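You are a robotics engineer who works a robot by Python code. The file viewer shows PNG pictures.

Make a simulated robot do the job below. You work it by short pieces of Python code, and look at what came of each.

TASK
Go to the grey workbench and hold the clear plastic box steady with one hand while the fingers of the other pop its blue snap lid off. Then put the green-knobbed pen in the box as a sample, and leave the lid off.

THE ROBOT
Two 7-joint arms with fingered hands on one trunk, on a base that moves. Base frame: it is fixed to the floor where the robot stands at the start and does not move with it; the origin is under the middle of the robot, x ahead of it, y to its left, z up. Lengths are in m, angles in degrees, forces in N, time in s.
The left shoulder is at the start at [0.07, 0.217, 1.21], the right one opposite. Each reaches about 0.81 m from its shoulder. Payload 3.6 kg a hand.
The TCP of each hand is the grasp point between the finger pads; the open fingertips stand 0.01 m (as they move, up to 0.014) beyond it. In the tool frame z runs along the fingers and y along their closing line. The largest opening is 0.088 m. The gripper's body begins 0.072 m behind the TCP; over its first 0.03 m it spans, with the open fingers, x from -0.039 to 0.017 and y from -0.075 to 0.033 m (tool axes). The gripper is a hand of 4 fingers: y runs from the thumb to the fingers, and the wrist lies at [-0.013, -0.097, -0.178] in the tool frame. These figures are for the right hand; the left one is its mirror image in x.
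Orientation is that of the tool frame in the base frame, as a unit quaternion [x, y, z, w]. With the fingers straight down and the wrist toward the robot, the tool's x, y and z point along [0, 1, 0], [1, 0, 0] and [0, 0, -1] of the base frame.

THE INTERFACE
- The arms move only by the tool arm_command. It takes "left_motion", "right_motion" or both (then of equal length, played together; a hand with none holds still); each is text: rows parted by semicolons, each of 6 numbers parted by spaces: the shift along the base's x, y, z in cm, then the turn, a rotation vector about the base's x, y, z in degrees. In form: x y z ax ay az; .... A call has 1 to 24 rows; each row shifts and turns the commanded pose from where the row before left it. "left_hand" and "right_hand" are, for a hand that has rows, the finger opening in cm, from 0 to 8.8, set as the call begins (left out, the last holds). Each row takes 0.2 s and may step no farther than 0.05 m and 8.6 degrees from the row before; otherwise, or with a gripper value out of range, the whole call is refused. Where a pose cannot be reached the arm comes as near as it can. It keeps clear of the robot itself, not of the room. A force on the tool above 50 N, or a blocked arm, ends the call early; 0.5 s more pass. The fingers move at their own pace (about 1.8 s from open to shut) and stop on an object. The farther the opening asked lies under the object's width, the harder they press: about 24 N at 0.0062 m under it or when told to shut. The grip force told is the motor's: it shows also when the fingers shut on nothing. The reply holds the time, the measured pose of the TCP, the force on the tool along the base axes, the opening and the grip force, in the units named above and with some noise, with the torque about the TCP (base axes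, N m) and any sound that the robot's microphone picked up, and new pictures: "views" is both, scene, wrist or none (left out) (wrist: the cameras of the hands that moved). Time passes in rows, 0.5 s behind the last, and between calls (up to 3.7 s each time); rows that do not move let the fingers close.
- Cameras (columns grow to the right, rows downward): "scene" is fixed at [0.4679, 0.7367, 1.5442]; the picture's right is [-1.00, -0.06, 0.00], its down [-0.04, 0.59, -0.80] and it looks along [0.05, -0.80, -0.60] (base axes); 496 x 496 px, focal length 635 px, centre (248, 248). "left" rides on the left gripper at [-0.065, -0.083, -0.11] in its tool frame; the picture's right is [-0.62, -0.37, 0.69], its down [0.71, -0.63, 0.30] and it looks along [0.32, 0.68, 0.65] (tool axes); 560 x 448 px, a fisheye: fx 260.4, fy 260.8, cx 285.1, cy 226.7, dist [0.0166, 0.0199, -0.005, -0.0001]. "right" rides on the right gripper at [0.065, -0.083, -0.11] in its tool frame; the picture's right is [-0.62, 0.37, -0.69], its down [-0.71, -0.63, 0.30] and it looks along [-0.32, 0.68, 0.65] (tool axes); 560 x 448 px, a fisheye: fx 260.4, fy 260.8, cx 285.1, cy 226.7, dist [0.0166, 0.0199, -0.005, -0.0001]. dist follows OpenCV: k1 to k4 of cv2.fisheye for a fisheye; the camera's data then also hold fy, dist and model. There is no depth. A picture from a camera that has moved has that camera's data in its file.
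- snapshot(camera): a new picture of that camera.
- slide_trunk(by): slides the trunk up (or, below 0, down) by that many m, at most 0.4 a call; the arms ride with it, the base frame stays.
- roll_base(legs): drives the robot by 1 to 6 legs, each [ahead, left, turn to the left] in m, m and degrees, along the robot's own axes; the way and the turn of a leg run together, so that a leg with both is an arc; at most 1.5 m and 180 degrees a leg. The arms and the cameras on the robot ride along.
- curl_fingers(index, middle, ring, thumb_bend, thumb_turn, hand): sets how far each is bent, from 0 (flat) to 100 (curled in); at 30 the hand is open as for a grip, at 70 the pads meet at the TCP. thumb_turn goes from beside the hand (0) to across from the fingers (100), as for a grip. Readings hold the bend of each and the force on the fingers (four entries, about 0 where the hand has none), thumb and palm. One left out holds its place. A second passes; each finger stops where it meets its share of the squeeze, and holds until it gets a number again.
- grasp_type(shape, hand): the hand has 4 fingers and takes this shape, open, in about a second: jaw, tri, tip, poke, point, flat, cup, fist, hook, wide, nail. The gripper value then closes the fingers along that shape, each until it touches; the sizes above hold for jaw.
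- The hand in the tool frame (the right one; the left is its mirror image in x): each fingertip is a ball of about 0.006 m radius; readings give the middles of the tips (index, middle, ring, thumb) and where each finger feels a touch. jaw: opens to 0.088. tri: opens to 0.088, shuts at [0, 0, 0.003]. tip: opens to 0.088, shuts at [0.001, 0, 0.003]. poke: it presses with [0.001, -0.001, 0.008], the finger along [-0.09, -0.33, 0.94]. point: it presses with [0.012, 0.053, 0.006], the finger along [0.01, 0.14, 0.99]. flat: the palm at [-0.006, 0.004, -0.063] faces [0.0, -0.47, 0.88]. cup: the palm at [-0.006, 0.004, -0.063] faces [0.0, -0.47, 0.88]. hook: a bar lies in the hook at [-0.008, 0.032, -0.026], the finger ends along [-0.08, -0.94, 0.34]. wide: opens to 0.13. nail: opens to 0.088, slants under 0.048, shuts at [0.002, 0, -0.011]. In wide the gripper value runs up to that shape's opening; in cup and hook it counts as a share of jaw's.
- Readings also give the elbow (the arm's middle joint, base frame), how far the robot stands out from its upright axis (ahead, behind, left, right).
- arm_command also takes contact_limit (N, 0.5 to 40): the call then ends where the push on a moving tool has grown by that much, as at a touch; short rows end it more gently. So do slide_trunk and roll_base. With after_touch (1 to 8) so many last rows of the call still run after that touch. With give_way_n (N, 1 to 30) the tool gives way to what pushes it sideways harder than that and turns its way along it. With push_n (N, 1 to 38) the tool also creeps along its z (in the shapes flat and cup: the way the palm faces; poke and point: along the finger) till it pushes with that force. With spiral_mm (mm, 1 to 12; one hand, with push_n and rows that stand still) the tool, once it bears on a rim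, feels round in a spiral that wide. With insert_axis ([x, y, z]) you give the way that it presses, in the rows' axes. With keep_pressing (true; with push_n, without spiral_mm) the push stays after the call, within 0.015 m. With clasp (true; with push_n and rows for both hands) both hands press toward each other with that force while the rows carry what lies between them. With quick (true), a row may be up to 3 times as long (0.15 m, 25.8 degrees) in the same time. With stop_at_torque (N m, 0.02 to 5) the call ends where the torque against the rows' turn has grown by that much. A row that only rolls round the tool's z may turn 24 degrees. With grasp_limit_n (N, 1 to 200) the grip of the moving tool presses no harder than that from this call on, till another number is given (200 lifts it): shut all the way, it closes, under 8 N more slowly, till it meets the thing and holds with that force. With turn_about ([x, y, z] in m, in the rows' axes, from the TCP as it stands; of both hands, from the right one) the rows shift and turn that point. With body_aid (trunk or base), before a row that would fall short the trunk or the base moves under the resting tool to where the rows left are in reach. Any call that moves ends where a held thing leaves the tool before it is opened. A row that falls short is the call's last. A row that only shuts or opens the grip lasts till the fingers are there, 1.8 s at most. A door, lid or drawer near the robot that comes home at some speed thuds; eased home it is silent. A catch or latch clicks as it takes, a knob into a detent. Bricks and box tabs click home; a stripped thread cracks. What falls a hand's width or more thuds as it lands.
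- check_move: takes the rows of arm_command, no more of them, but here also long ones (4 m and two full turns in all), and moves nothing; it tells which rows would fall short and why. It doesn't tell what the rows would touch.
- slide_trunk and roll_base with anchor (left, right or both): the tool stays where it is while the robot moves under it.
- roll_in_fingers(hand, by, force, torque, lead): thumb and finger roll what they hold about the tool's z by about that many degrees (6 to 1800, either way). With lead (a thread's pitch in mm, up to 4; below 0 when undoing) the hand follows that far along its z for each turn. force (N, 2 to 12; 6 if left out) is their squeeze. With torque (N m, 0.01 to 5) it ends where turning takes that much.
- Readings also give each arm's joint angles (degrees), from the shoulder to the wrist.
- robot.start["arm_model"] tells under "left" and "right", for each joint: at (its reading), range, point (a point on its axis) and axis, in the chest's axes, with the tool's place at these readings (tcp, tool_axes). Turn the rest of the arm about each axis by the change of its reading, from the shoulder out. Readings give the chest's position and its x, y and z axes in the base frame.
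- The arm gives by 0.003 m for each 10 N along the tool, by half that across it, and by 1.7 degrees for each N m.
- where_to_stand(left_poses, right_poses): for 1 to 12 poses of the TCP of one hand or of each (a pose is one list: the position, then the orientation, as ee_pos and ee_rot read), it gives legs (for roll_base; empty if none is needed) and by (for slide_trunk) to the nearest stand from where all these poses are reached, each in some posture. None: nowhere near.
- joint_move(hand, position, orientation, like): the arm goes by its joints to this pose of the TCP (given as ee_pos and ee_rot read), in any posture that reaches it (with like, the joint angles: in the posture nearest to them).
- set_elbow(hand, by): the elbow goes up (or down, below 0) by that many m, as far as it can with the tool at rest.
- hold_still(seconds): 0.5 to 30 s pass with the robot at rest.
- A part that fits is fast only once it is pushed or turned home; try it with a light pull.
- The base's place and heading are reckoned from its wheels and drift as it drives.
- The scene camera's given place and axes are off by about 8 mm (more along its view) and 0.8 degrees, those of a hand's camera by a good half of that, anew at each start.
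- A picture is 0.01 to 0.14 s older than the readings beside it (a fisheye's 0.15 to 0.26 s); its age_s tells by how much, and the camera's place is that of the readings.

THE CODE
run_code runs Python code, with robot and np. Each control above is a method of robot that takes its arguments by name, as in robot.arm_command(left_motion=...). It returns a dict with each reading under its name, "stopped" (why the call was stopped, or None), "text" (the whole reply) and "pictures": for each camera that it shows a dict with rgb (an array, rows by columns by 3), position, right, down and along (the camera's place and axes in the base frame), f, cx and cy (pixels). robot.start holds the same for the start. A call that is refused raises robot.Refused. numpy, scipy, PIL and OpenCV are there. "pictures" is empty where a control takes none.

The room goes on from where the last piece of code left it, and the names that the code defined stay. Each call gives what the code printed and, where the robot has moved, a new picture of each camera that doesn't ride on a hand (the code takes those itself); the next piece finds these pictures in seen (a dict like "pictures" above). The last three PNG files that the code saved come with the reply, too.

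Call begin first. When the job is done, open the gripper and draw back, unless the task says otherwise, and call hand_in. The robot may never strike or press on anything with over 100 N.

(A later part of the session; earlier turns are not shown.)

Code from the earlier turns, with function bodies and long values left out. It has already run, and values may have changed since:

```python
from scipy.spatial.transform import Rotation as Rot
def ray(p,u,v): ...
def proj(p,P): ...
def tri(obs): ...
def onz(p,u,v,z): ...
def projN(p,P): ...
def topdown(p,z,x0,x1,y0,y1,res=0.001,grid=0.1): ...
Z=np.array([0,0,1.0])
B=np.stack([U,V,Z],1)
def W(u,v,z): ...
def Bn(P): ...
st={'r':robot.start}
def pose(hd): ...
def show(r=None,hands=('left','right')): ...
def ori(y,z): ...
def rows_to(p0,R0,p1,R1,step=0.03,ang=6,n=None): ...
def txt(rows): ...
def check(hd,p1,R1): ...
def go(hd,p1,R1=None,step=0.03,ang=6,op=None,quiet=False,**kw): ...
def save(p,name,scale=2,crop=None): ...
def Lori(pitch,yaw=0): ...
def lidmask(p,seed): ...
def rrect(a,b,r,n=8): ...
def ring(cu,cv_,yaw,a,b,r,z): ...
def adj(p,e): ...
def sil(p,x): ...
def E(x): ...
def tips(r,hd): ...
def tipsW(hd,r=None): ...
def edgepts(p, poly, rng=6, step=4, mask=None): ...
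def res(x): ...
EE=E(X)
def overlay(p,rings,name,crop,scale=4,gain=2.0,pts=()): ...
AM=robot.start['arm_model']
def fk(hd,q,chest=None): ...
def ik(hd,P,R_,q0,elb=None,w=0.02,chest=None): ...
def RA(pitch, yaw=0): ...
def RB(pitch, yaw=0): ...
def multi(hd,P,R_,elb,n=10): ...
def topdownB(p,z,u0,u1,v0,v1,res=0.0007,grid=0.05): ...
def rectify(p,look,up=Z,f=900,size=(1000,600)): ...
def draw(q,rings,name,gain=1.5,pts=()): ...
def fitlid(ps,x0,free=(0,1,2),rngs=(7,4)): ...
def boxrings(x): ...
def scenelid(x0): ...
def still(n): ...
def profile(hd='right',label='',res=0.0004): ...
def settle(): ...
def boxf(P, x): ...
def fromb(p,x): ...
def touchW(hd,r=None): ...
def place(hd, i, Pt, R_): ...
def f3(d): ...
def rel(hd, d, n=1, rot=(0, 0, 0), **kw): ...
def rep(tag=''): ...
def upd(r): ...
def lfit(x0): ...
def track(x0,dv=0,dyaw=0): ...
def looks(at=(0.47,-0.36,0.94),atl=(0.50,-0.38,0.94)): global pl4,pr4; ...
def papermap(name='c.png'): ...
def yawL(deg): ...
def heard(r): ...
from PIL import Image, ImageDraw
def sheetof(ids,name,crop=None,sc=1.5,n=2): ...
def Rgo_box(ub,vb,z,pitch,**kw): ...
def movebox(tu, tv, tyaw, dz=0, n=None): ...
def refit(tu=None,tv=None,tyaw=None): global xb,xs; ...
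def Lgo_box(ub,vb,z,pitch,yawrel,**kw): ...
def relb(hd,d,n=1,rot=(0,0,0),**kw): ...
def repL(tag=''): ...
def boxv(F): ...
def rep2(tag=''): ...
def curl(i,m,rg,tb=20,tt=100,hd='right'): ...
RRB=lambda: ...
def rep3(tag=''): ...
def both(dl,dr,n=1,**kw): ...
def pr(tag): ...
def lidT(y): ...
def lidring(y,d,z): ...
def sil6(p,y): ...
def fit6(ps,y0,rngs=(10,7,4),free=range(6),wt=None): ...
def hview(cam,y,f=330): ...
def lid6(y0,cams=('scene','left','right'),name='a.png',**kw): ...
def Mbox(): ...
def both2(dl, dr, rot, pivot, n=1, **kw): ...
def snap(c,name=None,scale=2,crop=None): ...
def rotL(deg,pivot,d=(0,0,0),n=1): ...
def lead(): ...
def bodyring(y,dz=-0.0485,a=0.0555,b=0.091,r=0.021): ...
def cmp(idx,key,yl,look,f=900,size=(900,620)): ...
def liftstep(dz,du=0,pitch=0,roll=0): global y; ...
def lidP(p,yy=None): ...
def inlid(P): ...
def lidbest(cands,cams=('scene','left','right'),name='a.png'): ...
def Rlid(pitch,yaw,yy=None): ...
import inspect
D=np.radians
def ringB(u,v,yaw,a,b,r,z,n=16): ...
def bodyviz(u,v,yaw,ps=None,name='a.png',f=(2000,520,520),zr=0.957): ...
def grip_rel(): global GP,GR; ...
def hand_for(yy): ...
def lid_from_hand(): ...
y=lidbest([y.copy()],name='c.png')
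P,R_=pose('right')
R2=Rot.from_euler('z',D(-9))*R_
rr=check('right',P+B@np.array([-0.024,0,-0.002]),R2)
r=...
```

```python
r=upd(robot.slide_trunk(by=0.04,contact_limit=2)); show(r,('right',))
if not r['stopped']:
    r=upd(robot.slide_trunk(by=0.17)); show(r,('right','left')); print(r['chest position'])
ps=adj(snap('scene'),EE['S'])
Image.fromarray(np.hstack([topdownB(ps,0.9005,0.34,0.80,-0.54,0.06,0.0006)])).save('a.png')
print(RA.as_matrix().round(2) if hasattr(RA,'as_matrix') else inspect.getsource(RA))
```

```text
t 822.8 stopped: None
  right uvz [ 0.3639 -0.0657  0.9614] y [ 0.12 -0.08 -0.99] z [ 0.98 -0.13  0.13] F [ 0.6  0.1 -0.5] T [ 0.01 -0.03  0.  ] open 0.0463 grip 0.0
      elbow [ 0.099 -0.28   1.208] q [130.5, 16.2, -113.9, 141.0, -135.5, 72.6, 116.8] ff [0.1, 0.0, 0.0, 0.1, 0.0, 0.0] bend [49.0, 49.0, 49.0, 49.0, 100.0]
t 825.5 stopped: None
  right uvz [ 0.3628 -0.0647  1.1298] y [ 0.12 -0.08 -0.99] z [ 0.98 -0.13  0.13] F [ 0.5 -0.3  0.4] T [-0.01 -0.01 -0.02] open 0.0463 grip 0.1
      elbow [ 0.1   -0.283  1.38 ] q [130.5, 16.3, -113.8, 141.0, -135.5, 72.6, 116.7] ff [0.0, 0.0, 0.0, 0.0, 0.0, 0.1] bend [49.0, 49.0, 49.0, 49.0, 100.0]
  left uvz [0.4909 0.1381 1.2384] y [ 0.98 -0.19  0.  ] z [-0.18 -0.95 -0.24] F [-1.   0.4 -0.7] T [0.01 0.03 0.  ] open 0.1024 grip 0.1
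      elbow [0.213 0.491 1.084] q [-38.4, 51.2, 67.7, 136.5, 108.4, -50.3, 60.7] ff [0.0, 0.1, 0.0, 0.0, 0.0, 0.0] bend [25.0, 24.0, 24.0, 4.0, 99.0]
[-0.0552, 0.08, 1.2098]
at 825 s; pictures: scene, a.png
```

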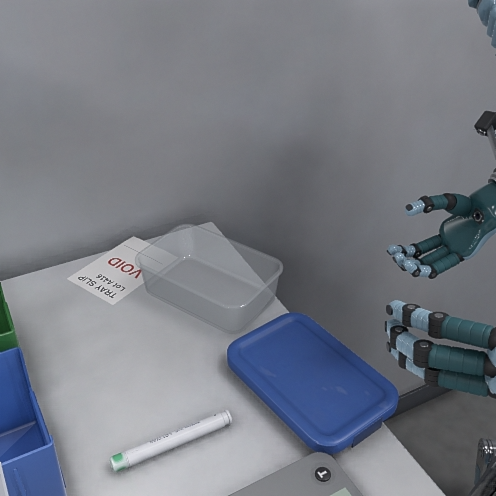

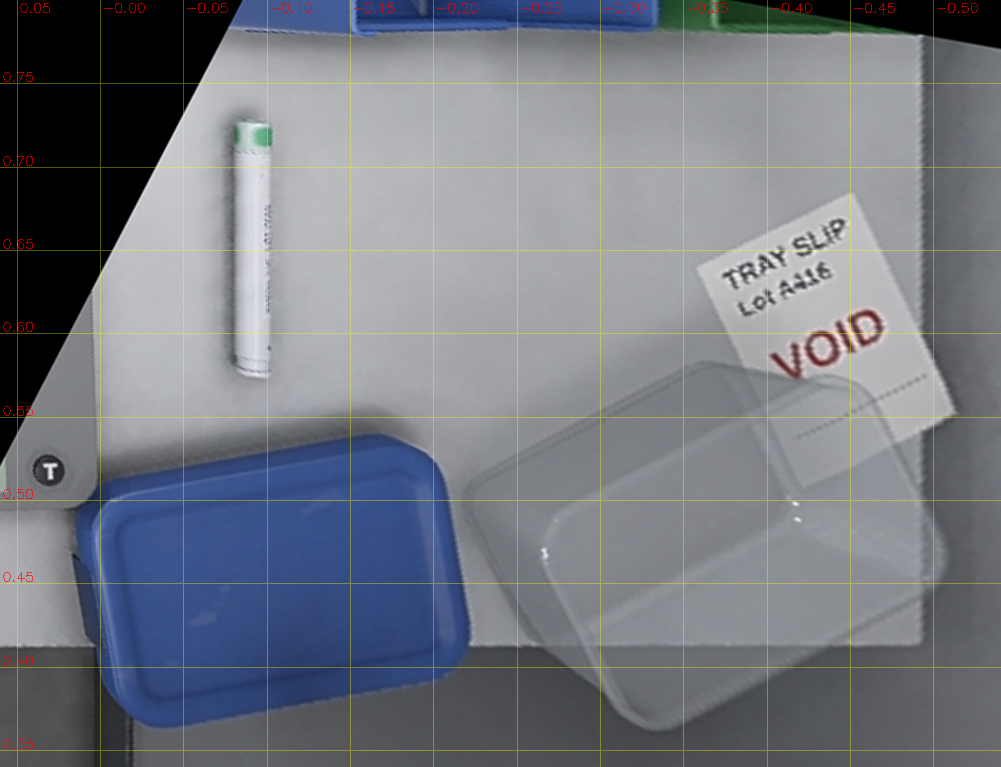

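```python
def RD(ydeg,tilt=0):  # fingers down; tool y along bench direction ydeg; tilt>0: fingers lean toward +y (hand pitched up)
    a=D(ydeg); f=np.array([np.cos(a),np.sin(a),0]); t=D(tilt)
    return ori(f*np.cos(t)+Z*np.sin(t), f*np.sin(t)-Z*np.cos(t))
rng_=np.random.default_rng(0)
def iks(hd,P,R_,n=14,elb=None):
    rg=np.array(AM[hd]['range']); out=[]
    for k in range(n):
        q0=rg[:,0]+(rg[:,1]-rg[:,0])*rng_.uniform(0.15,0.85,7)
        q,e,a,pts=ik(hd,P,R_,q0,elb=elb)
        if e<0.002 and a<1 and not any(np.abs(q-o[0]).max()<8 for o in out): out.append((q,Bn(pts[3])))
    return out
for q,e in iks('right',W(0.40,-0.32,1.12),RD(-5,20),elb=(2,1.03)): print('R',q.round(0),e.round(3))
for q,e in iks('left',W(0.65,-0.087,1.02),RD(-90,0),elb=(2,1.15)): print('L',q.round(0),e.round(3))
print(robot.start['right_joint angles'],robot.start['left_joint angles'], AM['left']['range'])
```

```text
R [  36.   30.  -15.  117. -137.   81. -172.] [ 0.014 -0.325  1.03 ]
R [-66. 116.  71. 117.  67. -38.  41.] [-0.067 -0.399  1.26 ]
R [  33.    8.   -3.  117. -152.   92.  172.] [ 0.07  -0.245  0.994]
R [ 36.  30. -15. 117.  43. -81.   8.] [ 0.014 -0.325  1.03 ]
L [103. -23. 118.  60. 105.  80.  82.] [0.346 0.038 1.257]
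L [ 72.  35. -58.  60.  90. -72. -41.] [0.44 0.24 1.15]
L [ 72.  35. -58.  60. -90.  72. 139.] [0.44 0.24 1.15]
[84.8, 33.1, -40.7, 101.1, 57.2, -115.2, 45.2] [99.3, 55.3, -42.1, 95.7, 75.7, -115.2, 30.7] [[-66.0, 170.0], [-23.0, 147.0], [-147.0, 147.0], [2.0, 144.0], [-164.0, 164.0], [-115.0, 115.0], [-172.0, 172.0]]
at 825 s; pictures: none, as the robot has not moved
```

```python
def simpath(hd,q1,n=9):
    q0=np.array(st['r'][hd+'_joint angles'])
    for s in np.linspace(0,1,n):
        q=q0+(q1-q0)*s; p,R_,pts=fk(hd,q); cam=p+R_.apply([0.065 if hd=='right' else -0.065,-0.083,-0.11])
        print(f'{s:.2f} tcp',Bn(p).round(2),'wrist',Bn(pts[5]).round(2),'cam',Bn(cam).round(2),'elbow',Bn(pts[3]).round(2))
qR,e,a,_=ik('right',W(0.38,-0.30,1.13),RD(-5,20),np.array([36,30,-15,117,43,-81,8.]),elb=(2,1.03)); print(qR.round(0),e,a); simpath('right',qR)
qL,e,a,_=ik('left',W(0.58,0.0,1.15),RD(-90,15),np.array([50,35,-40,80,90,-72,-20.]),elb=(2,1.13)); print(qL.round(0),e,a); simpath('left',qL)
```

```text
[ 35.  32. -14. 123.  43. -84.  12.] 2.401679302796133e-09 6.013153006961994e-07
0.00 tcp [ 0.36 -0.07  1.13] wrist [ 0.18 -0.02  1.2 ] cam [ 0.24 -0.11  1.2 ] elbow [ 0.1  -0.28  1.38]
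0.12 tcp [0.32 0.04 1.08] wrist [ 0.18 -0.    1.23] cam [ 0.25 -0.06  1.17] elbow [ 0.12 -0.3   1.33]
0.25 tcp [0.26 0.14 1.13] wrist [ 0.19 -0.    1.26] cam [ 0.24 -0.01  1.17] elbow [ 0.13 -0.32  1.29]
0.38 tcp [0.25 0.18 1.26] wrist [ 0.2  -0.02  1.29] cam [0.24 0.03 1.21] elbow [ 0.13 -0.33  1.24]
0.50 tcp [0.29 0.12 1.38] wrist [ 0.21 -0.05  1.31] cam [0.26 0.03 1.27] elbow [ 0.12 -0.34  1.19]
0.62 tcp [ 0.37 -0.01  1.44] wrist [ 0.23 -0.1   1.32] cam [ 0.29 -0.02  1.31] elbow [ 0.1  -0.34  1.14]
0.75 tcp [ 0.43 -0.16  1.38] wrist [ 0.24 -0.17  1.32] cam [ 0.32 -0.1   1.3 ] elbow [ 0.08 -0.34  1.1 ]
0.88 tcp [ 0.44 -0.26  1.26] wrist [ 0.24 -0.23  1.3 ] cam [ 0.31 -0.17  1.26] elbow [ 0.04 -0.34  1.06]
1.00 tcp [ 0.38 -0.3   1.13] wrist [ 0.23 -0.3   1.26] cam [ 0.27 -0.23  1.2 ] elbow [ 0.01 -0.33  1.03]
[ 54.  54. -27.  96.  97. -78. -29.] 8.591085902404341e-09 2.0050398056334254e-06
0.00 tcp [0.49 0.14 1.24] wrist [0.43 0.33 1.27] cam [0.43 0.24 1.33] elbow [0.22 0.49 1.08]
0.12 tcp [0.51 0.13 1.22] wrist [0.46 0.32 1.26] cam [0.44 0.24 1.31] elbow [0.24 0.47 1.07]
0.25 tcp [0.52 0.11 1.21] wrist [0.48 0.31 1.25] cam [0.45 0.22 1.3 ] elbow [0.27 0.45 1.06]
0.38 tcp [0.53 0.09 1.2 ] wrist [0.51 0.28 1.25] cam [0.46 0.2  1.28] elbow [0.3  0.43 1.05]
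0.50 tcp [0.54 0.06 1.18] wrist [0.53 0.25 1.25] cam [0.47 0.17 1.27] elbow [0.33 0.41 1.06]
0.62 tcp [0.54 0.04 1.17] wrist [0.55 0.22 1.25] cam [0.48 0.15 1.25] elbow [0.35 0.4  1.07]
0.75 tcp [0.55 0.02 1.16] wrist [0.57 0.19 1.27] cam [0.49 0.13 1.24] elbow [0.38 0.38 1.08]
0.88 tcp [0.56 0.   1.15] wrist [0.58 0.16 1.28] cam [0.5  0.12 1.24] elbow [0.4  0.36 1.1 ]
1.00 tcp [ 0.58 -0.    1.15] wrist [0.59 0.14 1.3 ] cam [0.52 0.11 1.23] elbow [0.41 0.35 1.13]
at 825 s; pictures: none, as the robot has not moved
```

```python
def safe_go(hd,P,R_,step=0.035,ang=7,**kw):
    rr=check(hd,P,R_)
    if 'every row' not in rr['text']: return None
    return go(hd,P,R_,step=step,ang=ang,**kw)
r=safe_go('right',W(0.43,-0.25,1.14),RB(10,0))
print([l for l in st['r']['text'].split('\n') if 'allow' in l or 'reach' in l])
P,R_=pose('right')
for ang in (45,90,135,180):
    R2=R_*Rot.from_euler('z',D(ang)); print(ang,'wrist',Bn(P+R2.apply([-0.013,-0.097,-0.178])).round(2),'cam',Bn(P+R2.apply([0.065,-0.083,-0.11])).round(2))
```

```text
every row is in reach
right fingertips at the last pose, as now bent (base frame): [[0.498, 0.006, 1.112], [0.49, 0.017, 1.112], [0.481, 0.028, 1.112], [0.503, 0.015, 1.17]]
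t 827.1 stopped: None
  right uvz [ 0.4298 -0.2523  1.1405] y [-0.17  0.   -0.98] z [ 0.98  0.   -0.17] F [0.5 0.5 0.4] T [-0.01  0.02  0.01] open 0.0463 grip 0.1
      elbow [-0.017 -0.372  1.333] q [131.4, 47.7, -124.8, 119.4, -97.3, 40.7, 45.8] ff [0.0, 0.0, 0.0, 0.0, 0.1, 0.0] bend [49.0, 49.0, 49.0, 49.0, 100.0]
["right joints allow a turn about the tool's z of: [200.0, -100.0]"]
45 wrist [ 0.27 -0.31  1.25] cam [ 0.32 -0.36  1.17]
90 wrist [ 0.26 -0.35  1.18] cam [ 0.31 -0.34  1.1 ]
135 wrist [ 0.24 -0.33  1.11] cam [ 0.3  -0.26  1.06]
180 wrist [ 0.24 -0.27  1.08] cam [ 0.31 -0.19  1.08]
at 827 s; pictures: scene
```

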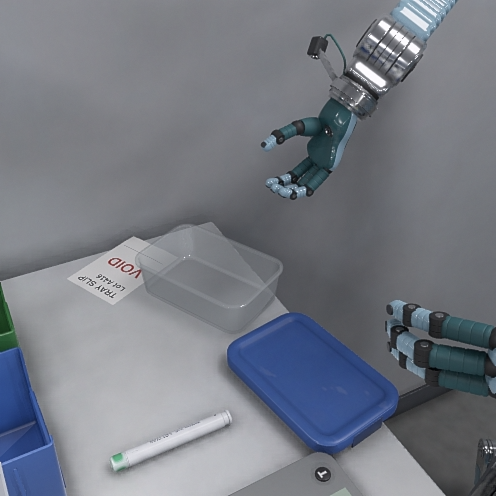

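```python
for s in np.linspace(0,1,7)[1:]:
    R2=RB(10+55*s,-8*s)*Rot.from_euler('z',D(180*s)); P2=W(0.44,-0.25+0.05*np.sin(np.pi*s),1.14)
    r=go('right',P2,R2,step=0.03,ang=7.5,quiet=True); e=Bn(np.array(r['right_elbow']))
    print(round(s,2),Bn(pose('right')[0]).round(3),'elbow',e.round(3),r['right_joint angles'],[l for l in r['text'].split('\n') if 'reach' in l])
    if e[1]<-0.425 or r['stopped'] or 'out of reach' in r['text']: break
```

```text
0.17 [ 0.44  -0.224  1.14 ] elbow [ 0.003 -0.375  1.317] [123.1, 46.5, -115.0, 110.6, -69.6, 41.7, 46.8] []
0.33 [ 0.439 -0.207  1.14 ] elbow [ 0.002 -0.383  1.297] [117.3, 48.2, -110.7, 107.4, -52.1, 38.5, 57.4] []
0.5 [ 0.44  -0.199  1.139] elbow [-0.008 -0.389  1.285] [115.1, 50.7, -111.3, 109.0, -43.1, 27.6, 77.3] []
0.67 [ 0.442 -0.207  1.141] elbow [-0.017 -0.38   1.312] [126.0, 49.9, -125.0, 113.6, -39.2, 9.9, 106.2] []
0.83 [ 0.439 -0.226  1.14 ] elbow [-0.015 -0.334  1.385] [145.4, 37.8, -146.4, 118.7, -12.5, -9.9, 121.1] []
1.0 [ 0.44  -0.249  1.142] elbow [ 0.    -0.31   1.413] [149.6, 30.7, -147.2, 118.6, 40.4, -22.9, 104.0] []
at 836 s; pictures: scene
```

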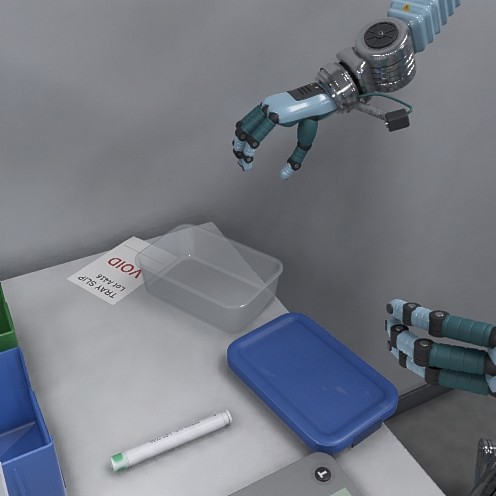

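```python
P,R_=pose('right'); q=np.array(st['r']['right_joint angles']); vm=0
for ez in np.arange(1.40,1.0,-0.05):
    q,e,a,pts=ik('right',P,R_,q,elb=(2,ez)); vm=min(vm,Bn(pts[3])[1]); print(round(ez,2),q.round(0),Bn(pts[3]).round(3))
if vm>-0.42:
    r=upd(robot.set_elbow(hand='right',by=-0.34)); show(r,('right',))
    r=safe_go('right',W(0.38,-0.33,1.14),RD(-8,25))
r=upd(robot.grasp_type(shape='jaw',hand='left'))
r=safe_go('left',W(0.58,0.02,1.15),RD(-90,15))
```

```text
1.4 [ 147.   34. -144.  118.   45.  -25.   97.] [-0.004 -0.323  1.4  ]
1.35 [ 135.   44. -130.  118.   50.  -34.   80.] [-0.01  -0.362  1.35 ]
1.3 [ 120.   50. -113.  118.   50.  -42.   69.] [-0.01  -0.385  1.3  ]
1.25 [102.  53. -94. 118.  49. -50.  61.] [-0.007 -0.396  1.25 ]
1.2 [ 84.  52. -75. 118.  47. -57.  53.] [ 0.001 -0.397  1.2  ]
1.15 [ 68.  47. -57. 118.  43. -64.  44.] [ 0.012 -0.387  1.15 ]
1.1 [ 55.  39. -43. 118.  38. -71.  36.] [ 0.027 -0.365  1.1  ]
1.05 [ 45.  27. -30. 118.  31. -79.  25.] [ 0.048 -0.324  1.05 ]
t 838.6 stopped: None
  right uvz [ 0.4394 -0.2498  1.1417] y [ 0.9  -0.12  0.42] z [ 0.41 -0.06 -0.91] F [-0.3 -0.1 -0.6] T [-0.03 -0.01  0.03] open 0.0463 grip 0.0
      elbow [ 0.028 -0.363  1.093] q [54.1, 38.7, -41.7, 118.4, 37.8, -71.3, 34.6] ff [0.1, 0.0, 0.0, 0.0, 0.0, 0.0] bend [49.0, 49.0, 49.0, 49.0, 100.0]
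every row is in reach
right fingertips at the last pose, as now bent (base frame): [[0.52, -0.067, 1.147], [0.525, -0.08, 1.147], [0.53, -0.093, 1.15], [0.472, -0.093, 1.123]]
t 839.6 stopped: None
  right uvz [ 0.3811 -0.3291  1.1386] y [ 0.9  -0.12  0.42] z [ 0.42 -0.06 -0.91] F [-0.   0.5  0.3] T [-0.   -0.02  0.02] open 0.0463 grip 0.0
      elbow [-0.067 -0.386  1.113] q [43.7, 57.3, -29.5, 122.9, 52.3, -61.2, 26.6] ff [0.0, 0.0, 0.1, 0.0, 0.0, 0.0] bend [49.0, 49.0, 49.0, 49.0, 100.0]
every row is in reach
left fingertips at the last pose, as now bent (base frame): [[0.504, 0.279, 1.161], [0.517, 0.284, 1.16], [0.528, 0.292, 1.163], [0.457, 0.364, 1.135]]
t 844.0 stopped: None
  left uvz [0.5794 0.0235 1.1496] y [ 0.   -0.96  0.27] z [ 0.   -0.27 -0.96] F [-0.8  0.1  0.4] T [ 0.02  0.01 -0.01] open 0.0823 grip 0.0
      elbow [0.375 0.408 1.303] q [-35.7, 114.7, 37.3, 97.6, 149.3, -47.8, -53.8] ff [0.0, 0.1, 0.0, 0.1, 0.0, 0.0] bend [31.0, 30.0, 30.0, 28.0, 97.0]
at 844 s; pictures: scene
```

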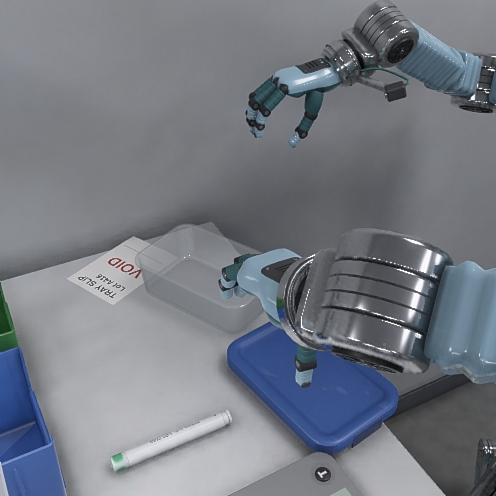

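```python
print(st['r']['stands out'])
def pl(P,R_): return list(np.round(P,4))+list(np.round(R_.as_quat(),4))
for yd,tl in ((-154,0),(-145,5),(-138,5),(26,0),(10,0)):
    dirp=np.array([np.cos(D(yd+90)),np.sin(D(yd+90))]); Pb=np.array([0.498,-0.316])-0.025*dirp*(1 if yd<0 else 1)
    poses=[pl(W(0.628,-0.087,0.908),RD(-90,0)),pl(W(*Pb,0.912),RD(yd,tl)),pl(W(*Pb,1.01),RD(yd,tl))]
    w=robot.where_to_stand(left_poses=[[float(x) for x in p] for p in poses]); print(yd,tl,Pb.round(3),w['text'][:300].replace('\n',' | '))
```

```text
[0.597, 0.328, 0.534, 0.521]
-154 0 [ 0.487 -0.294] legs: [[0.225, 0.0, 0.0]] | by: 0.0
-145 5 [ 0.484 -0.296] legs: [[0.15, -0.15, 0.0]] | by: 0.0
-138 5 [ 0.481 -0.297] legs: [[0.15, -0.075, 0.0]] | by: 0.0
26 0 [ 0.509 -0.338] legs: [[0.15, -0.15, 0.0]] | by: 0.0
10 0 [ 0.502 -0.341] legs: [[0.15, -0.075, 0.0]] | by: 0.0
at 844 s; pictures: scene
```

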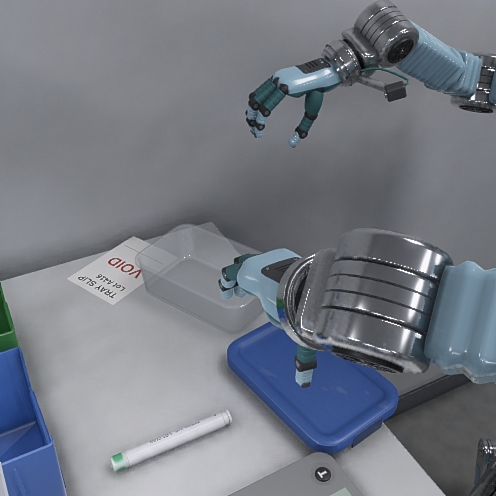

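```python
ch=np.array(st['r']['chest position'])
for hd in ('left','right'):
    p,R_,pts=fk(hd,np.array(st['r'][hd+'_joint angles'])); print(hd,[Bn(x).round(3).tolist() for x in pts])
    print('  upper',np.linalg.norm(pts[3]-pts[1]).round(3),'fore',np.linalg.norm(pts[5]-pts[3]).round(3),'wrist in tool',R_.inv().apply(pts[5]-p).round(3))
def best(hd,P,R_,chest,seeds):
    o=[ik(hd,P,R_,np.array(s,float),chest=chest) for s in seeds]; o.sort(key=lambda t:t[1]+t[2]*0.002); q,e,a,pts=o[0]
    return f'{q.round(0)} err {e:.3f} {a:.1f} elb {Bn(pts[3]).round(2)}'
SL=[[72,35,-58,60,90,-72,-41],[60,20,-30,40,120,-72,-60],[60,20,-30,40,30,-72,30]]
SR=[[54,38,-41,100,38,-71,34],[72,35,-58,60,90,-72,-41],[60,20,-30,40,0,-72,60]]
for du,dv,dz in ((0,0,0),(0,0,-0.1),(0.06,-0.037,-0.05),(0.05,-0.09,-0.05)):
    c2=ch+B@np.array([du,dv,dz]); print('shift',du,dv,dz)
    print(' L pick',best('left',W(0.628,-0.087,0.908),RD(-90),c2,SL))
    for yd,Pb in ((-154,(0.487,-0.294)),(-140,(0.482,-0.297)),(26,(0.498,-0.316))):
        print(' L put',yd,best('left',W(*Pb,0.912),RD(yd),c2,SL))
    print(' R pick',best('right',W(0.628,-0.087,0.908),RD(90),c2,SR))
    print(' R paper',best('right',W(0.596,-0.436,0.906),RD(0,10),c2,SR))
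```

```text
left [[0.131, 0.189, 1.212], [0.166, 0.247, 1.212], [0.223, 0.301, 1.24], [0.376, 0.406, 1.305], [0.46, 0.339, 1.309], [0.591, 0.164, 1.295], [0.591, 0.12, 1.262]]
  upper 0.279 fore 0.324 wrist in tool [ 0.013 -0.097 -0.178]
right [[-0.025, -0.066, 1.212], [-0.06, -0.124, 1.212], [-0.07, -0.199, 1.179], [-0.066, -0.384, 1.112], [0.032, -0.38, 1.156], [0.216, -0.317, 1.258], [0.264, -0.324, 1.232]]
  upper 0.279 fore 0.324 wrist in tool [-0.013 -0.097 -0.178]
shift 0 0 0
 L pick [ 61.  35. -60.  62.  88. -60. -44.] err 0.000 0.0 elb [0.42 0.25 1.11]
 L put -154 [  78.  -13.  -84.   11.  115.  -78. -103.] err 0.032 9.2 elb [0.34 0.03 1.16]
 L put -140 [ 77. -13. -84.  11. 116. -72. -92.] err 0.021 5.9 elb [0.34 0.03 1.16]
 L put 26 [ 76. -23. -90.  23.  44. -83. 108.] err 0.027 7.5 elb [0.3  0.01 1.15]
 R pick [ 75. -21. -70.  11.  99. -68. -97.] err 0.057 15.7 elb [ 0.21 -0.14  1.16]
 R paper [ 72.   4. -49.  11.  79. -35. -44.] err 0.024 4.7 elb [ 0.17 -0.26  1.14]
shift 0 0 -0.1
 L pick [ 69.  38. -59.  68.  89. -70. -37.] err 0.000 0.0 elb [0.44 0.26 1.04]
 L put -154 [ 88. -13. -90.  11. 125. -86. -99.] err 0.027 7.7 elb [0.34 0.03 1.1 ]
 L put -140 [ 87. -14. -83.  11. 119. -81. -86.] err 0.015 4.3 elb [0.34 0.03 1.1 ]
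 L put 26 [ 87. -23. -90.  25.  52. -92. 104.] err 0.021 6.1 elb [0.3 0.  1.1]
 R pick [ 85. -21. -74.  11. 108. -75. -92.] err 0.050 14.4 elb [ 0.22 -0.15  1.1 ]
 R paper [ 80.   3. -32.  11.  59. -47. -39.] err 0.012 2.8 elb [ 0.18 -0.27  1.09]
shift 0.06 -0.037 -0.05
 L pick [ 58.  51. -60.  90.  88. -61. -29.] err 0.000 0.0 elb [0.48 0.29 1.07]
 L put -154 [ 74.  -7. -62.  30.  93. -90. -89.] err 0.000 0.0 elb [0.42 0.02 1.1 ]
 L put -140 [ 70.   1. -63.  49.  91. -81. -69.] err 0.000 0.0 elb [0.44 0.06 1.08]
 L put 26 [  78.  -22.  -84.   35.   41. -102.  111.] err 0.000 0.0 elb [ 0.37 -0.03  1.11]
 R pick [ 82. -23. -89.  11. 122. -77. -92.] err 0.021 6.1 elb [ 0.28 -0.17  1.13]
 R paper [ 66.  26. -61.  55.  72. -45. -13.] err 0.000 0.0 elb [ 0.15 -0.37  1.07]
shift 0.05 -0.09 -0.05
 L pick [ 56.  60. -59.  93.  94. -60. -35.] err 0.000 0.0 elb [0.46 0.28 1.08]
 L put -154 [ 68.   8. -62.  55.  95. -91. -81.] err 0.000 0.0 elb [0.45 0.03 1.07]
 L put -140 [ 67.  15. -65.  66.  95. -81. -65.] err 0.000 0.0 elb [0.46 0.06 1.07]
 L put 26 [  69.   -5.  -73.   63.   29. -113.  112.] err 0.000 0.0 elb [ 0.41 -0.02  1.07]
 R pick [ 82. -23. -90.  20. 121. -70. -85.] err 0.027 7.8 elb [ 0.27 -0.22  1.13]
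 R paper [ 64.  25. -60.  63.  62. -47.  -1.] err 0.000 0.0 elb [ 0.15 -0.42  1.06]
at 844 s; pictures: none, as the robot has not moved
```

```python
print(robot.start['stands out'], robot.start.get('robot x, y, heading'))
a=snap('left'); b=snap('right')
Image.fromarray(np.hstack([a['rgb'],b['rgb']]).astype(np.uint8)).resize((1680,672)).save('a.png')
for du,dv,dz in ((0.008,-0.096,-0.08),(0.03,-0.10,-0.08)):
    c2=ch+B@np.array([du,dv,dz]); print('shift',du,dv,dz)
    print(' L pick',best('left',W(0.628,-0.087,0.908),RD(-90),c2,SL))
    for yd,Pb in ((-154,(0.487,-0.294)),(-140,(0.482,-0.297))):
        print(' L put',yd,best('left',W(*Pb,0.912),RD(yd),c2,SL),'|',best('left',W(*Pb,1.0),RD(yd),c2,SL))
    for yd,tl in ((0,10),(-25,10),(0,25)): print(' R paper',yd,tl,best('right',W(0.596,-0.436,0.906),RD(yd,tl),c2,SR))
```

```text
[0.583, 0.321, 0.51, 0.43] [-0.0012, -0.0008, -0.1]
shift 0.008 -0.096 -0.08
 L pick [ 60.  55. -56.  83.  96. -67. -40.] err 0.000 0.0 elb [0.42 0.25 1.06]
 L put -154 [ 74.   6. -60.  42.  95. -96. -88.] err 0.000 0.0 elb [0.41 0.01 1.07] | [  82.    5.  -57.   42.   98. -103.  -82.] err 0.000 0.0 elb [0.41 0.01 1.11]
 L put -140 [ 70.  12. -59.  56.  94. -87. -70.] err 0.000 0.0 elb [0.42 0.04 1.05] | [ 78.  11. -56.  56.  97. -94. -65.] err 0.000 0.0 elb [0.42 0.03 1.09]
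 R paper 0 10 [ 72.  15. -64.  47.  67. -46.  -6.] err 0.000 0.0 elb [ 0.15 -0.4   1.06]
 R paper -25 10 [ 60.   5. -39.  55.  19. -60.  24.] err 0.000 0.0 elb [ 0.16 -0.36  1.01]
 R paper 0 25 [ 60.  21. -53.  61.  57. -34.  -5.] err 0.000 0.0 elb [ 0.11 -0.41  1.01]
shift 0.03 -0.1 -0.08
 L pick [ 59.  59. -56.  90.  96. -65. -37.] err 0.000 0.0 elb [0.44 0.26 1.06]
 L put -154 [ 71.   9. -60.  53.  96. -95. -82.] err 0.000 0.0 elb [0.44 0.03 1.06] | [  79.    9.  -57.   53.   99. -101.  -76.] err 0.000 0.0 elb [0.44 0.02 1.09]
 L put -140 [ 68.  15. -59.  65.  93. -86. -66.] err 0.000 0.0 elb [0.44 0.05 1.04] | [ 76.  14. -56.  64.  97. -93. -60.] err 0.000 0.0 elb [0.45 0.04 1.08]
 R paper 0 10 [ 68.  21. -62.  59.  63. -49.  -0.] err 0.000 0.0 elb [ 0.15 -0.42  1.05]
 R paper -25 10 [ 56.  10. -40.  65.  19. -63.  27.] err 0.000 0.0 elb [ 0.16 -0.38  1.  ]
 R paper 0 25 [ 54.  24. -47.  70.  52. -37.  -2.] err 0.000 0.0 elb [ 0.11 -0.42  0.99]
at 844 s; pictures: a.png
```

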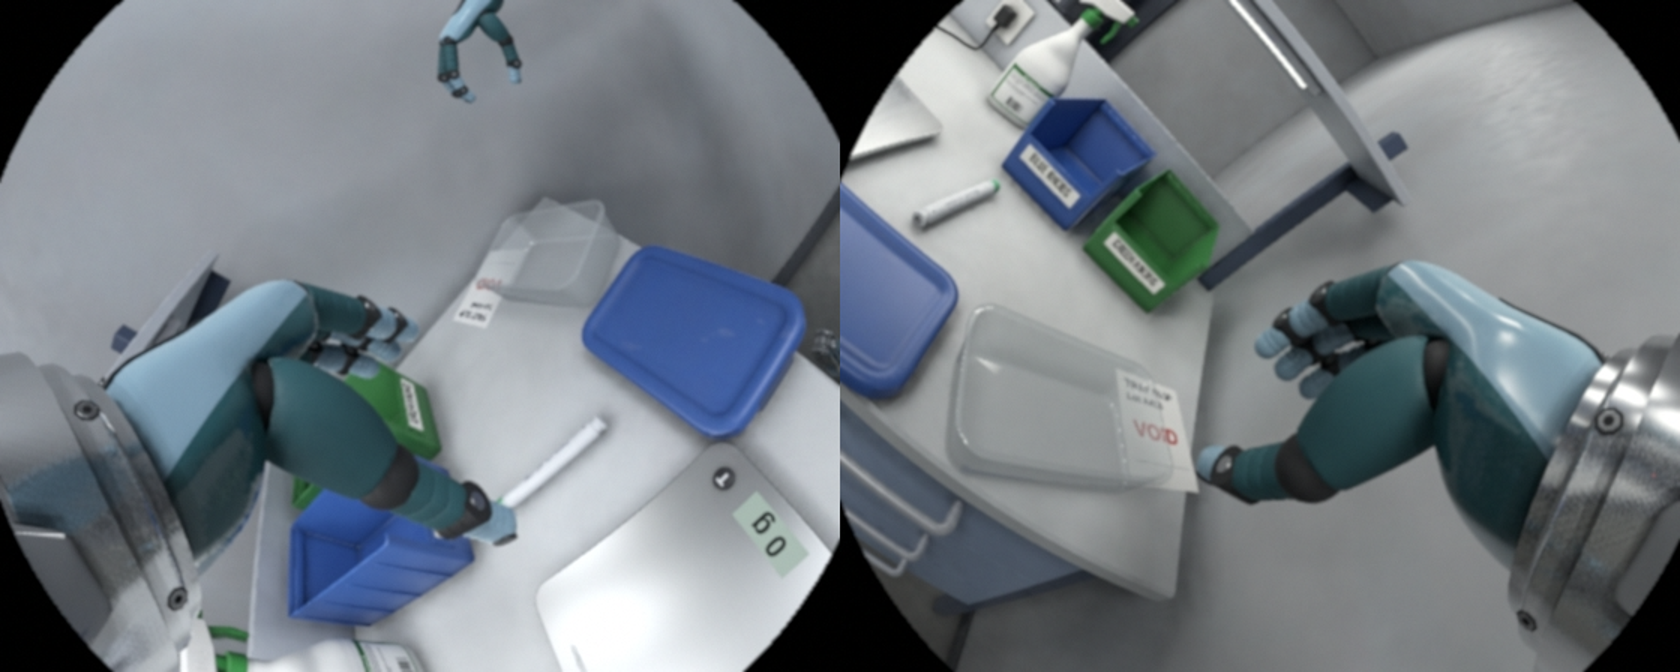

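```python
r=safe_go('right',W(0.37,-0.24,1.17),RD(-20,25))
r=upd(robot.set_elbow(hand='right',by=-0.14)); show(r,('right',))
r=upd(robot.set_elbow(hand='left',by=-0.15)); show(r,('left',))
e=Bn(np.array(st['r']['right_elbow'])); print(e, st['r']['stands out'])
if e[1]>-0.335:
    r=upd(robot.roll_base(legs=[[0.057,-0.076,0]],contact_limit=8)); show(r,('right','left')); print(r['robot x, y, heading'],r['chest position'])
```

```text
every row is in reach
right fingertips at the last pose, as now bent (base frame): [[0.468, -0.003, 1.181], [0.47, -0.017, 1.181], [0.472, -0.031, 1.183], [0.416, -0.018, 1.157]]
t 845.1 stopped: None
  right uvz [ 0.3683 -0.2407  1.171 ] y [ 0.85 -0.31  0.43] z [ 0.4  -0.14 -0.9 ] F [ 0.9  0.1 -0.9] T [0.03 0.02 0.02] open 0.0463 grip 0.0
      elbow [ 0.011 -0.375  1.106] q [54.9, 43.4, -38.9, 134.5, 33.2, -89.3, 49.8] ff [0.0, 0.1, 0.1, 0.1, 0.0, 0.0] bend [49.0, 49.0, 49.0, 49.0, 100.0]
t 846.6 stopped: None
  right uvz [ 0.3689 -0.2392  1.1717] y [ 0.85 -0.31  0.43] z [ 0.4  -0.14 -0.9 ] F [-0.   0.7  0.8] T [-0.02 -0.01  0.  ] open 0.0463 grip 0.0
      elbow [ 0.082 -0.22   0.995] q [32.5, 3.2, -16.9, 134.4, 4.6, -102.5, 12.1] ff [0.1, 0.0, 0.1, 0.0, 0.0, 0.0] bend [49.0, 49.0, 49.0, 49.0, 100.0]
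t 848.1 stopped: None
  left uvz [0.5789 0.0217 1.1492] y [ 0.   -0.96  0.27] z [ 0.   -0.27 -0.96] F [ 0.4 -0.3  0.4] T [ 0.02  0.02 -0.01] open 0.0823 grip 0.1
      elbow [0.386 0.413 1.255] q [-59.4, 108.1, 67.8, 97.4, 133.6, -54.0, -44.0] ff [0.1, 0.0, 0.0, 0.1, 0.0, 0.0] bend [31.0, 30.0, 30.0, 28.0, 97.0]
[ 0.087  -0.22    0.9943] [0.593, 0.328, 0.538, 0.372]
t 851.2 stopped: None
  right uvz [ 0.3787 -0.3317  1.1719] y [ 0.85 -0.31  0.43] z [ 0.4  -0.14 -0.9 ] F [ 0.3  0.9 -0.4] T [-0.01 -0.01 -0.01] open 0.0463 grip 0.1
      elbow [ 0.101 -0.312  0.994] q [33.0, 3.2, -17.0, 134.2, 4.6, -102.8, 12.3] ff [0.0, 0.1, 0.1, 0.1, 0.0, 0.0] bend [49.0, 49.0, 49.0, 49.0, 100.0]
  left uvz [ 0.5917 -0.0697  1.1485] y [ 0.   -0.97  0.26] z [ 0.   -0.26 -0.97] F [-0.2 -0.5 -0.5] T [-0.02 -0.03 -0.04] open 0.0823 grip 0.1
      elbow [0.397 0.319 1.258] q [-59.2, 108.2, 67.7, 97.2, 133.5, -54.2, -44.0] ff [0.1, 0.0, 0.1, 0.0, 0.0, 0.0] bend [31.0, 30.0, 30.0, 28.0, 97.0]
[-0.0017, 0.0094, 0.2] [0.0019, 0.0058, 1.2101]
at 851 s; pictures: scene
```

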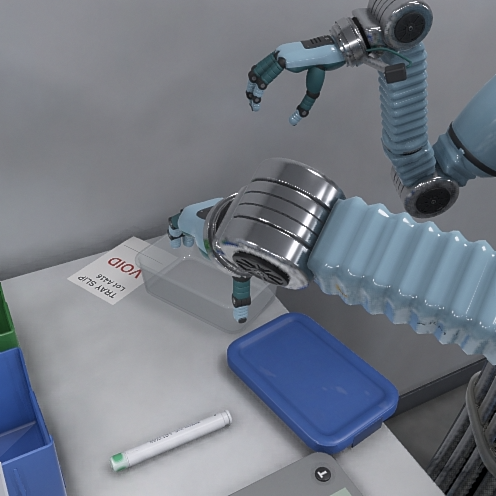

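```python
y0=y.copy()
def lidcams(y0,cams=('scene','left','right')):
    for c in cams:
        p=adj(snap('scene'),EE['S']) if c=='scene' else hview(c,y0)
        yy=fit6([p],y0,free=(0,1,3),rngs=(12,8,5,4)); print(c,yy[:3].round(4),np.degrees(yy[3]).round(1))
y0[2]=0.9065; y0[4:]=0
lidcams(y0)
qL,e,a,_=ik('left',W(0.61,-0.06,1.13),RD(-90,5),np.array([60,55,-40,85,96,-70,-35.]),elb=(2,1.16)); print(qL.round(0),e,a); simpath('left',qL)
```

```text
lid [ 0.4601 -0.0913  0.9065] [10.7  0.   0. ] [68] 1.23
scene [ 0.4601 -0.0913  0.9065] 10.7
lid [ 0.4621 -0.0904  0.9065] [9.9 0.  0. ] [46] 0.23
left [ 0.4621 -0.0904  0.9065] 9.9
lid [ 0.4642 -0.087   0.9065] [10.5  0.   0. ] [28] 0.31
right [ 0.4642 -0.087   0.9065] 10.5
[ 64.  59. -40.  90.  99. -82. -33.] 2.3442496904768875e-09 7.653685595000438e-07
0.00 tcp [ 0.59 -0.07  1.15] wrist [0.6  0.07 1.3 ] cam [0.53 0.04 1.23] elbow [0.4  0.32 1.26]
0.12 tcp [ 0.62 -0.    1.16] wrist [0.61 0.13 1.31] cam [0.54 0.09 1.24] elbow [0.37 0.34 1.26]
0.25 tcp [0.64 0.05 1.16] wrist [0.61 0.18 1.31] cam [0.55 0.14 1.24] elbow [0.36 0.36 1.24]
0.38 tcp [0.64 0.08 1.14] wrist [0.62 0.21 1.3 ] cam [0.55 0.16 1.23] elbow [0.35 0.38 1.22]
0.50 tcp [0.64 0.09 1.13] wrist [0.62 0.23 1.28] cam [0.55 0.17 1.22] elbow [0.35 0.37 1.19]
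0.62 tcp [0.64 0.08 1.11] wrist [0.63 0.21 1.26] cam [0.56 0.16 1.2 ] elbow [0.36 0.36 1.16]
0.75 tcp [0.63 0.04 1.1 ] wrist [0.63 0.17 1.26] cam [0.56 0.13 1.2 ] elbow [0.38 0.34 1.15]
0.88 tcp [ 0.62 -0.01  1.11] wrist [0.63 0.12 1.27] cam [0.56 0.08 1.21] elbow [0.4  0.3  1.14]
1.00 tcp [ 0.61 -0.06  1.13] wrist [0.62 0.05 1.3 ] cam [0.55 0.03 1.23] elbow [0.43 0.27 1.16]
at 851 s; pictures: none, as the robot has not moved
```

```python
r=upd(robot.joint_move(hand='left',position=[float(x) for x in W(0.61,-0.06,1.13)],orientation=[float(x) for x in RD(-90,5).as_quat()],like=[float(x) for x in qL])); show(r,('left',))
r=upd(robot.slide_trunk(by=-0.07)); show(r,('left','right'))
r=safe_go('left',W(0.63,-0.085,1.01),RD(-90,0),op=5.0)
def penviz(name='a.png',z=0.908):
    ps=[adj(snap('scene'),EE['S']),adj(snap('left'),EE['L']),adj(snap('right'),EE['R'])]
    Image.fromarray(np.hstack([topdownB(p,z,0.55,0.76,-0.15,-0.03,0.00025,grid=0.02) for p in ps])).save(name); return ps
ps_=penviz()
Image.fromarray(ps_[1]['rgb'].astype(np.uint8)).resize((1120,896),Image.BICUBIC).save('b.png')
```

```text
t 855.8 stopped: None
  left uvz [ 0.6094 -0.0602  1.1303] y [ 0.   -1.    0.09] z [-0.   -0.09 -1.  ] F [ 0.6 -0.1 -0.8] T [-0.01 -0.02  0.  ] open 0.0823 grip 0.2
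      elbow [0.428 0.272 1.164] q [65.2, 59.7, -41.8, 90.3, 100.4, -80.8, -32.5] ff [0.0, 0.0, 0.1, 0.0, 0.1, 0.1] bend [31.0, 30.0, 30.0, 28.0, 97.0]
t 857.2 stopped: None
  left uvz [ 0.6092 -0.0604  1.0603] y [ 0.   -1.    0.09] z [-0.   -0.09 -1.  ] F [0.1 0.  0. ] T [ 0.04 -0.03 -0.01] open 0.0823 grip 0.0
      elbow [0.425 0.273 1.097] q [65.4, 59.9, -42.1, 90.5, 100.6, -80.5, -32.4] ff [0.0, 0.1, 0.0, 0.0, 0.1, 0.0] bend [31.0, 30.0, 30.0, 28.0, 97.0]
  right uvz [ 0.3789 -0.3332  1.1017] y [ 0.85 -0.31  0.43] z [ 0.4  -0.14 -0.9 ] F [-0.7 -0.8 -0.1] T [-0.05 -0.02 -0.01] open 0.0463 grip 0.1
      elbow [ 0.097 -0.315  0.922] q [33.0, 3.2, -17.0, 134.2, 4.6, -102.8, 12.2] ff [0.1, 0.0, 0.0, 0.0, 0.0, 0.0] bend [49.0, 49.0, 49.0, 49.0, 100.0]
every row is in reach
left fingertips at the last pose, as now bent (base frame): [[0.603, 0.213, 1.007], [0.616, 0.22, 1.006], [0.628, 0.226, 1.009], [0.556, 0.3, 1.009]]
t 858.0 stopped: None
  left uvz [ 0.6331 -0.0838  1.0098] y [-0. -1. -0.] z [ 0.  0. -1.] F [-0.3 -0.2 -0.9] T [ 0.02 -0.    0.  ] open 0.0561 grip 2.6
      elbow [0.438 0.24  1.081] q [65.9, 52.5, -46.9, 82.6, 93.2, -80.5, -35.2] ff [0.0, 0.0, 0.1, 0.0, 0.0, 0.0] bend [44.0, 44.0, 44.0, 46.0, 99.0]
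at 858 s; pictures: scene, a.png, b.png
```

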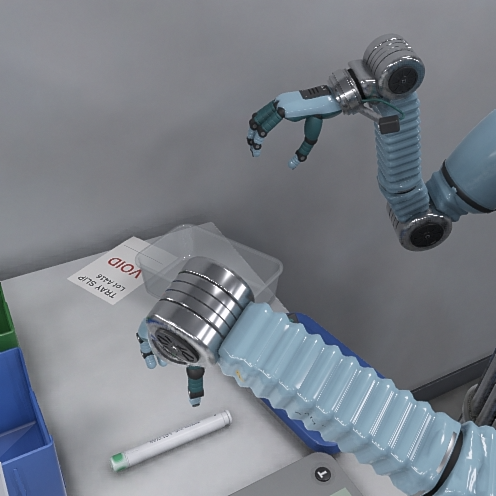

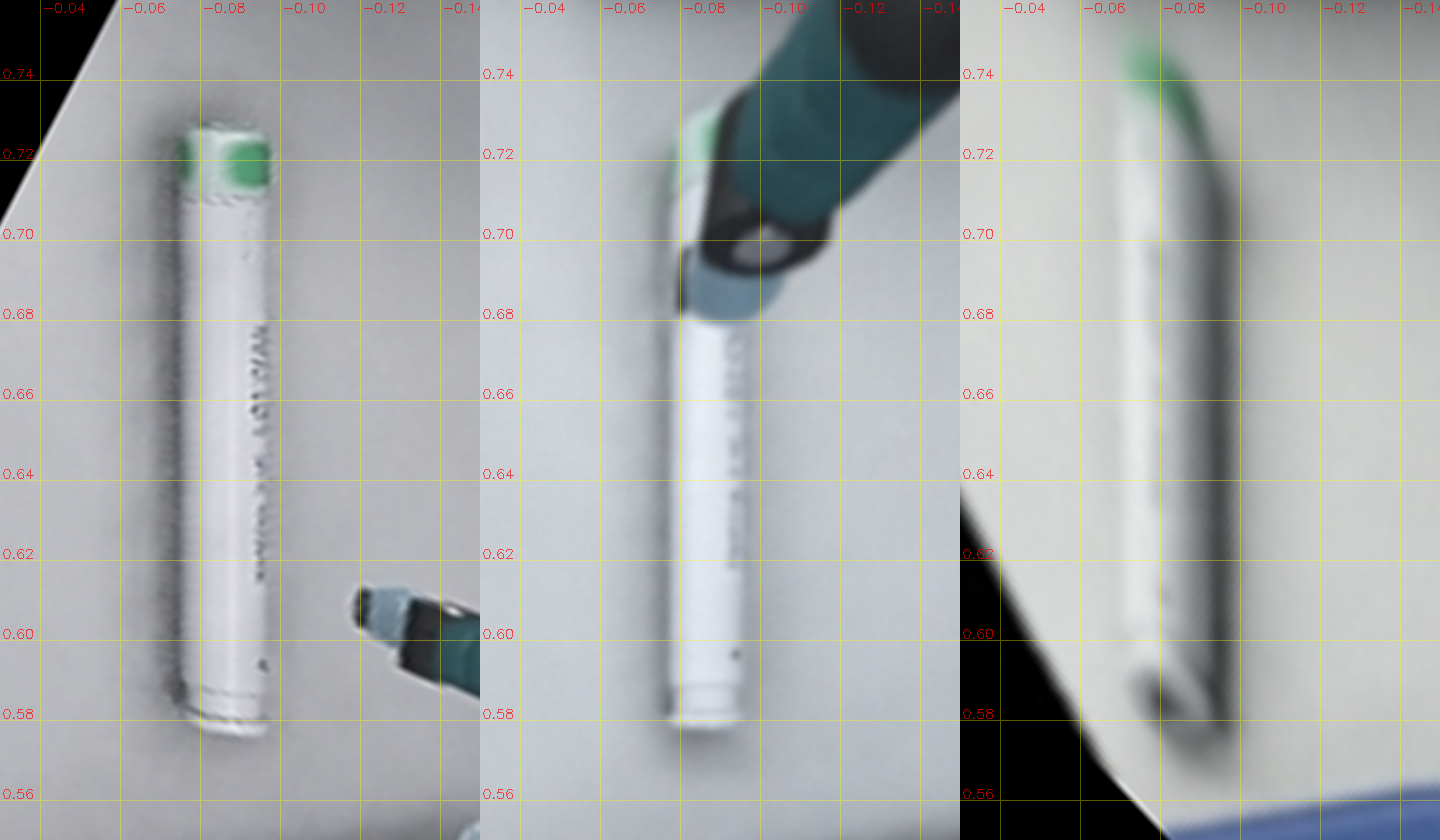

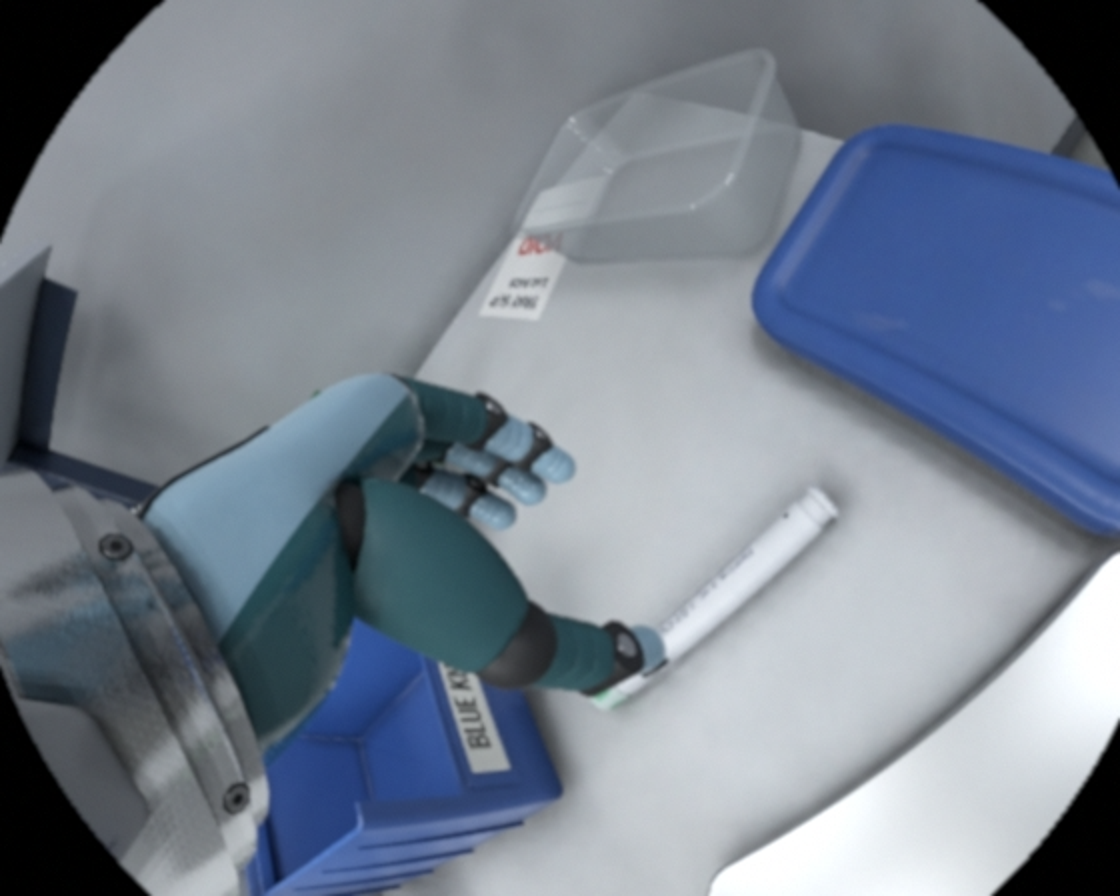

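```python
r=go('left',W(0.640,-0.0865,0.935),RD(-90,0),step=0.02,op=3.8)
r=upd(robot.hold_still(seconds=0.5)); print(r['left_fingertips'],tipsW('left').round(4))
ps_=penviz()
Image.fromarray(ps_[1]['rgb'].astype(np.uint8)).resize((1120,896),Image.BICUBIC).save('b.png')
```

```text
t 859.5 stopped: None
  left uvz [ 0.6378 -0.0882  0.9348] y [-0. -1. -0.] z [ 0.  0. -1.] F [-0.6 -0.4 -1.1] T [-0.01 -0.   -0.03] open 0.0379 grip 0.0
      elbow [0.43  0.239 1.055] q [58.2, 51.7, -48.0, 81.2, 91.2, -72.9, -39.7] ff [0.1, 0.0, 0.0, 0.1, 0.1, 0.0] bend [53.0, 53.0, 53.0, 52.0, 100.0]
[[-0.005, 0.0254, 0.0032], [0.0086, 0.0251, 0.0026], [0.0235, 0.0251, -0.0008], [0.0004, -0.0248, 0.0024]] [[ 0.6331 -0.1121  0.9318]
 [ 0.6467 -0.1118  0.9324]
 [ 0.6616 -0.1118  0.9358]
 [ 0.6386 -0.0619  0.9326]]
at 860 s; pictures: scene, a.png, b.png
```

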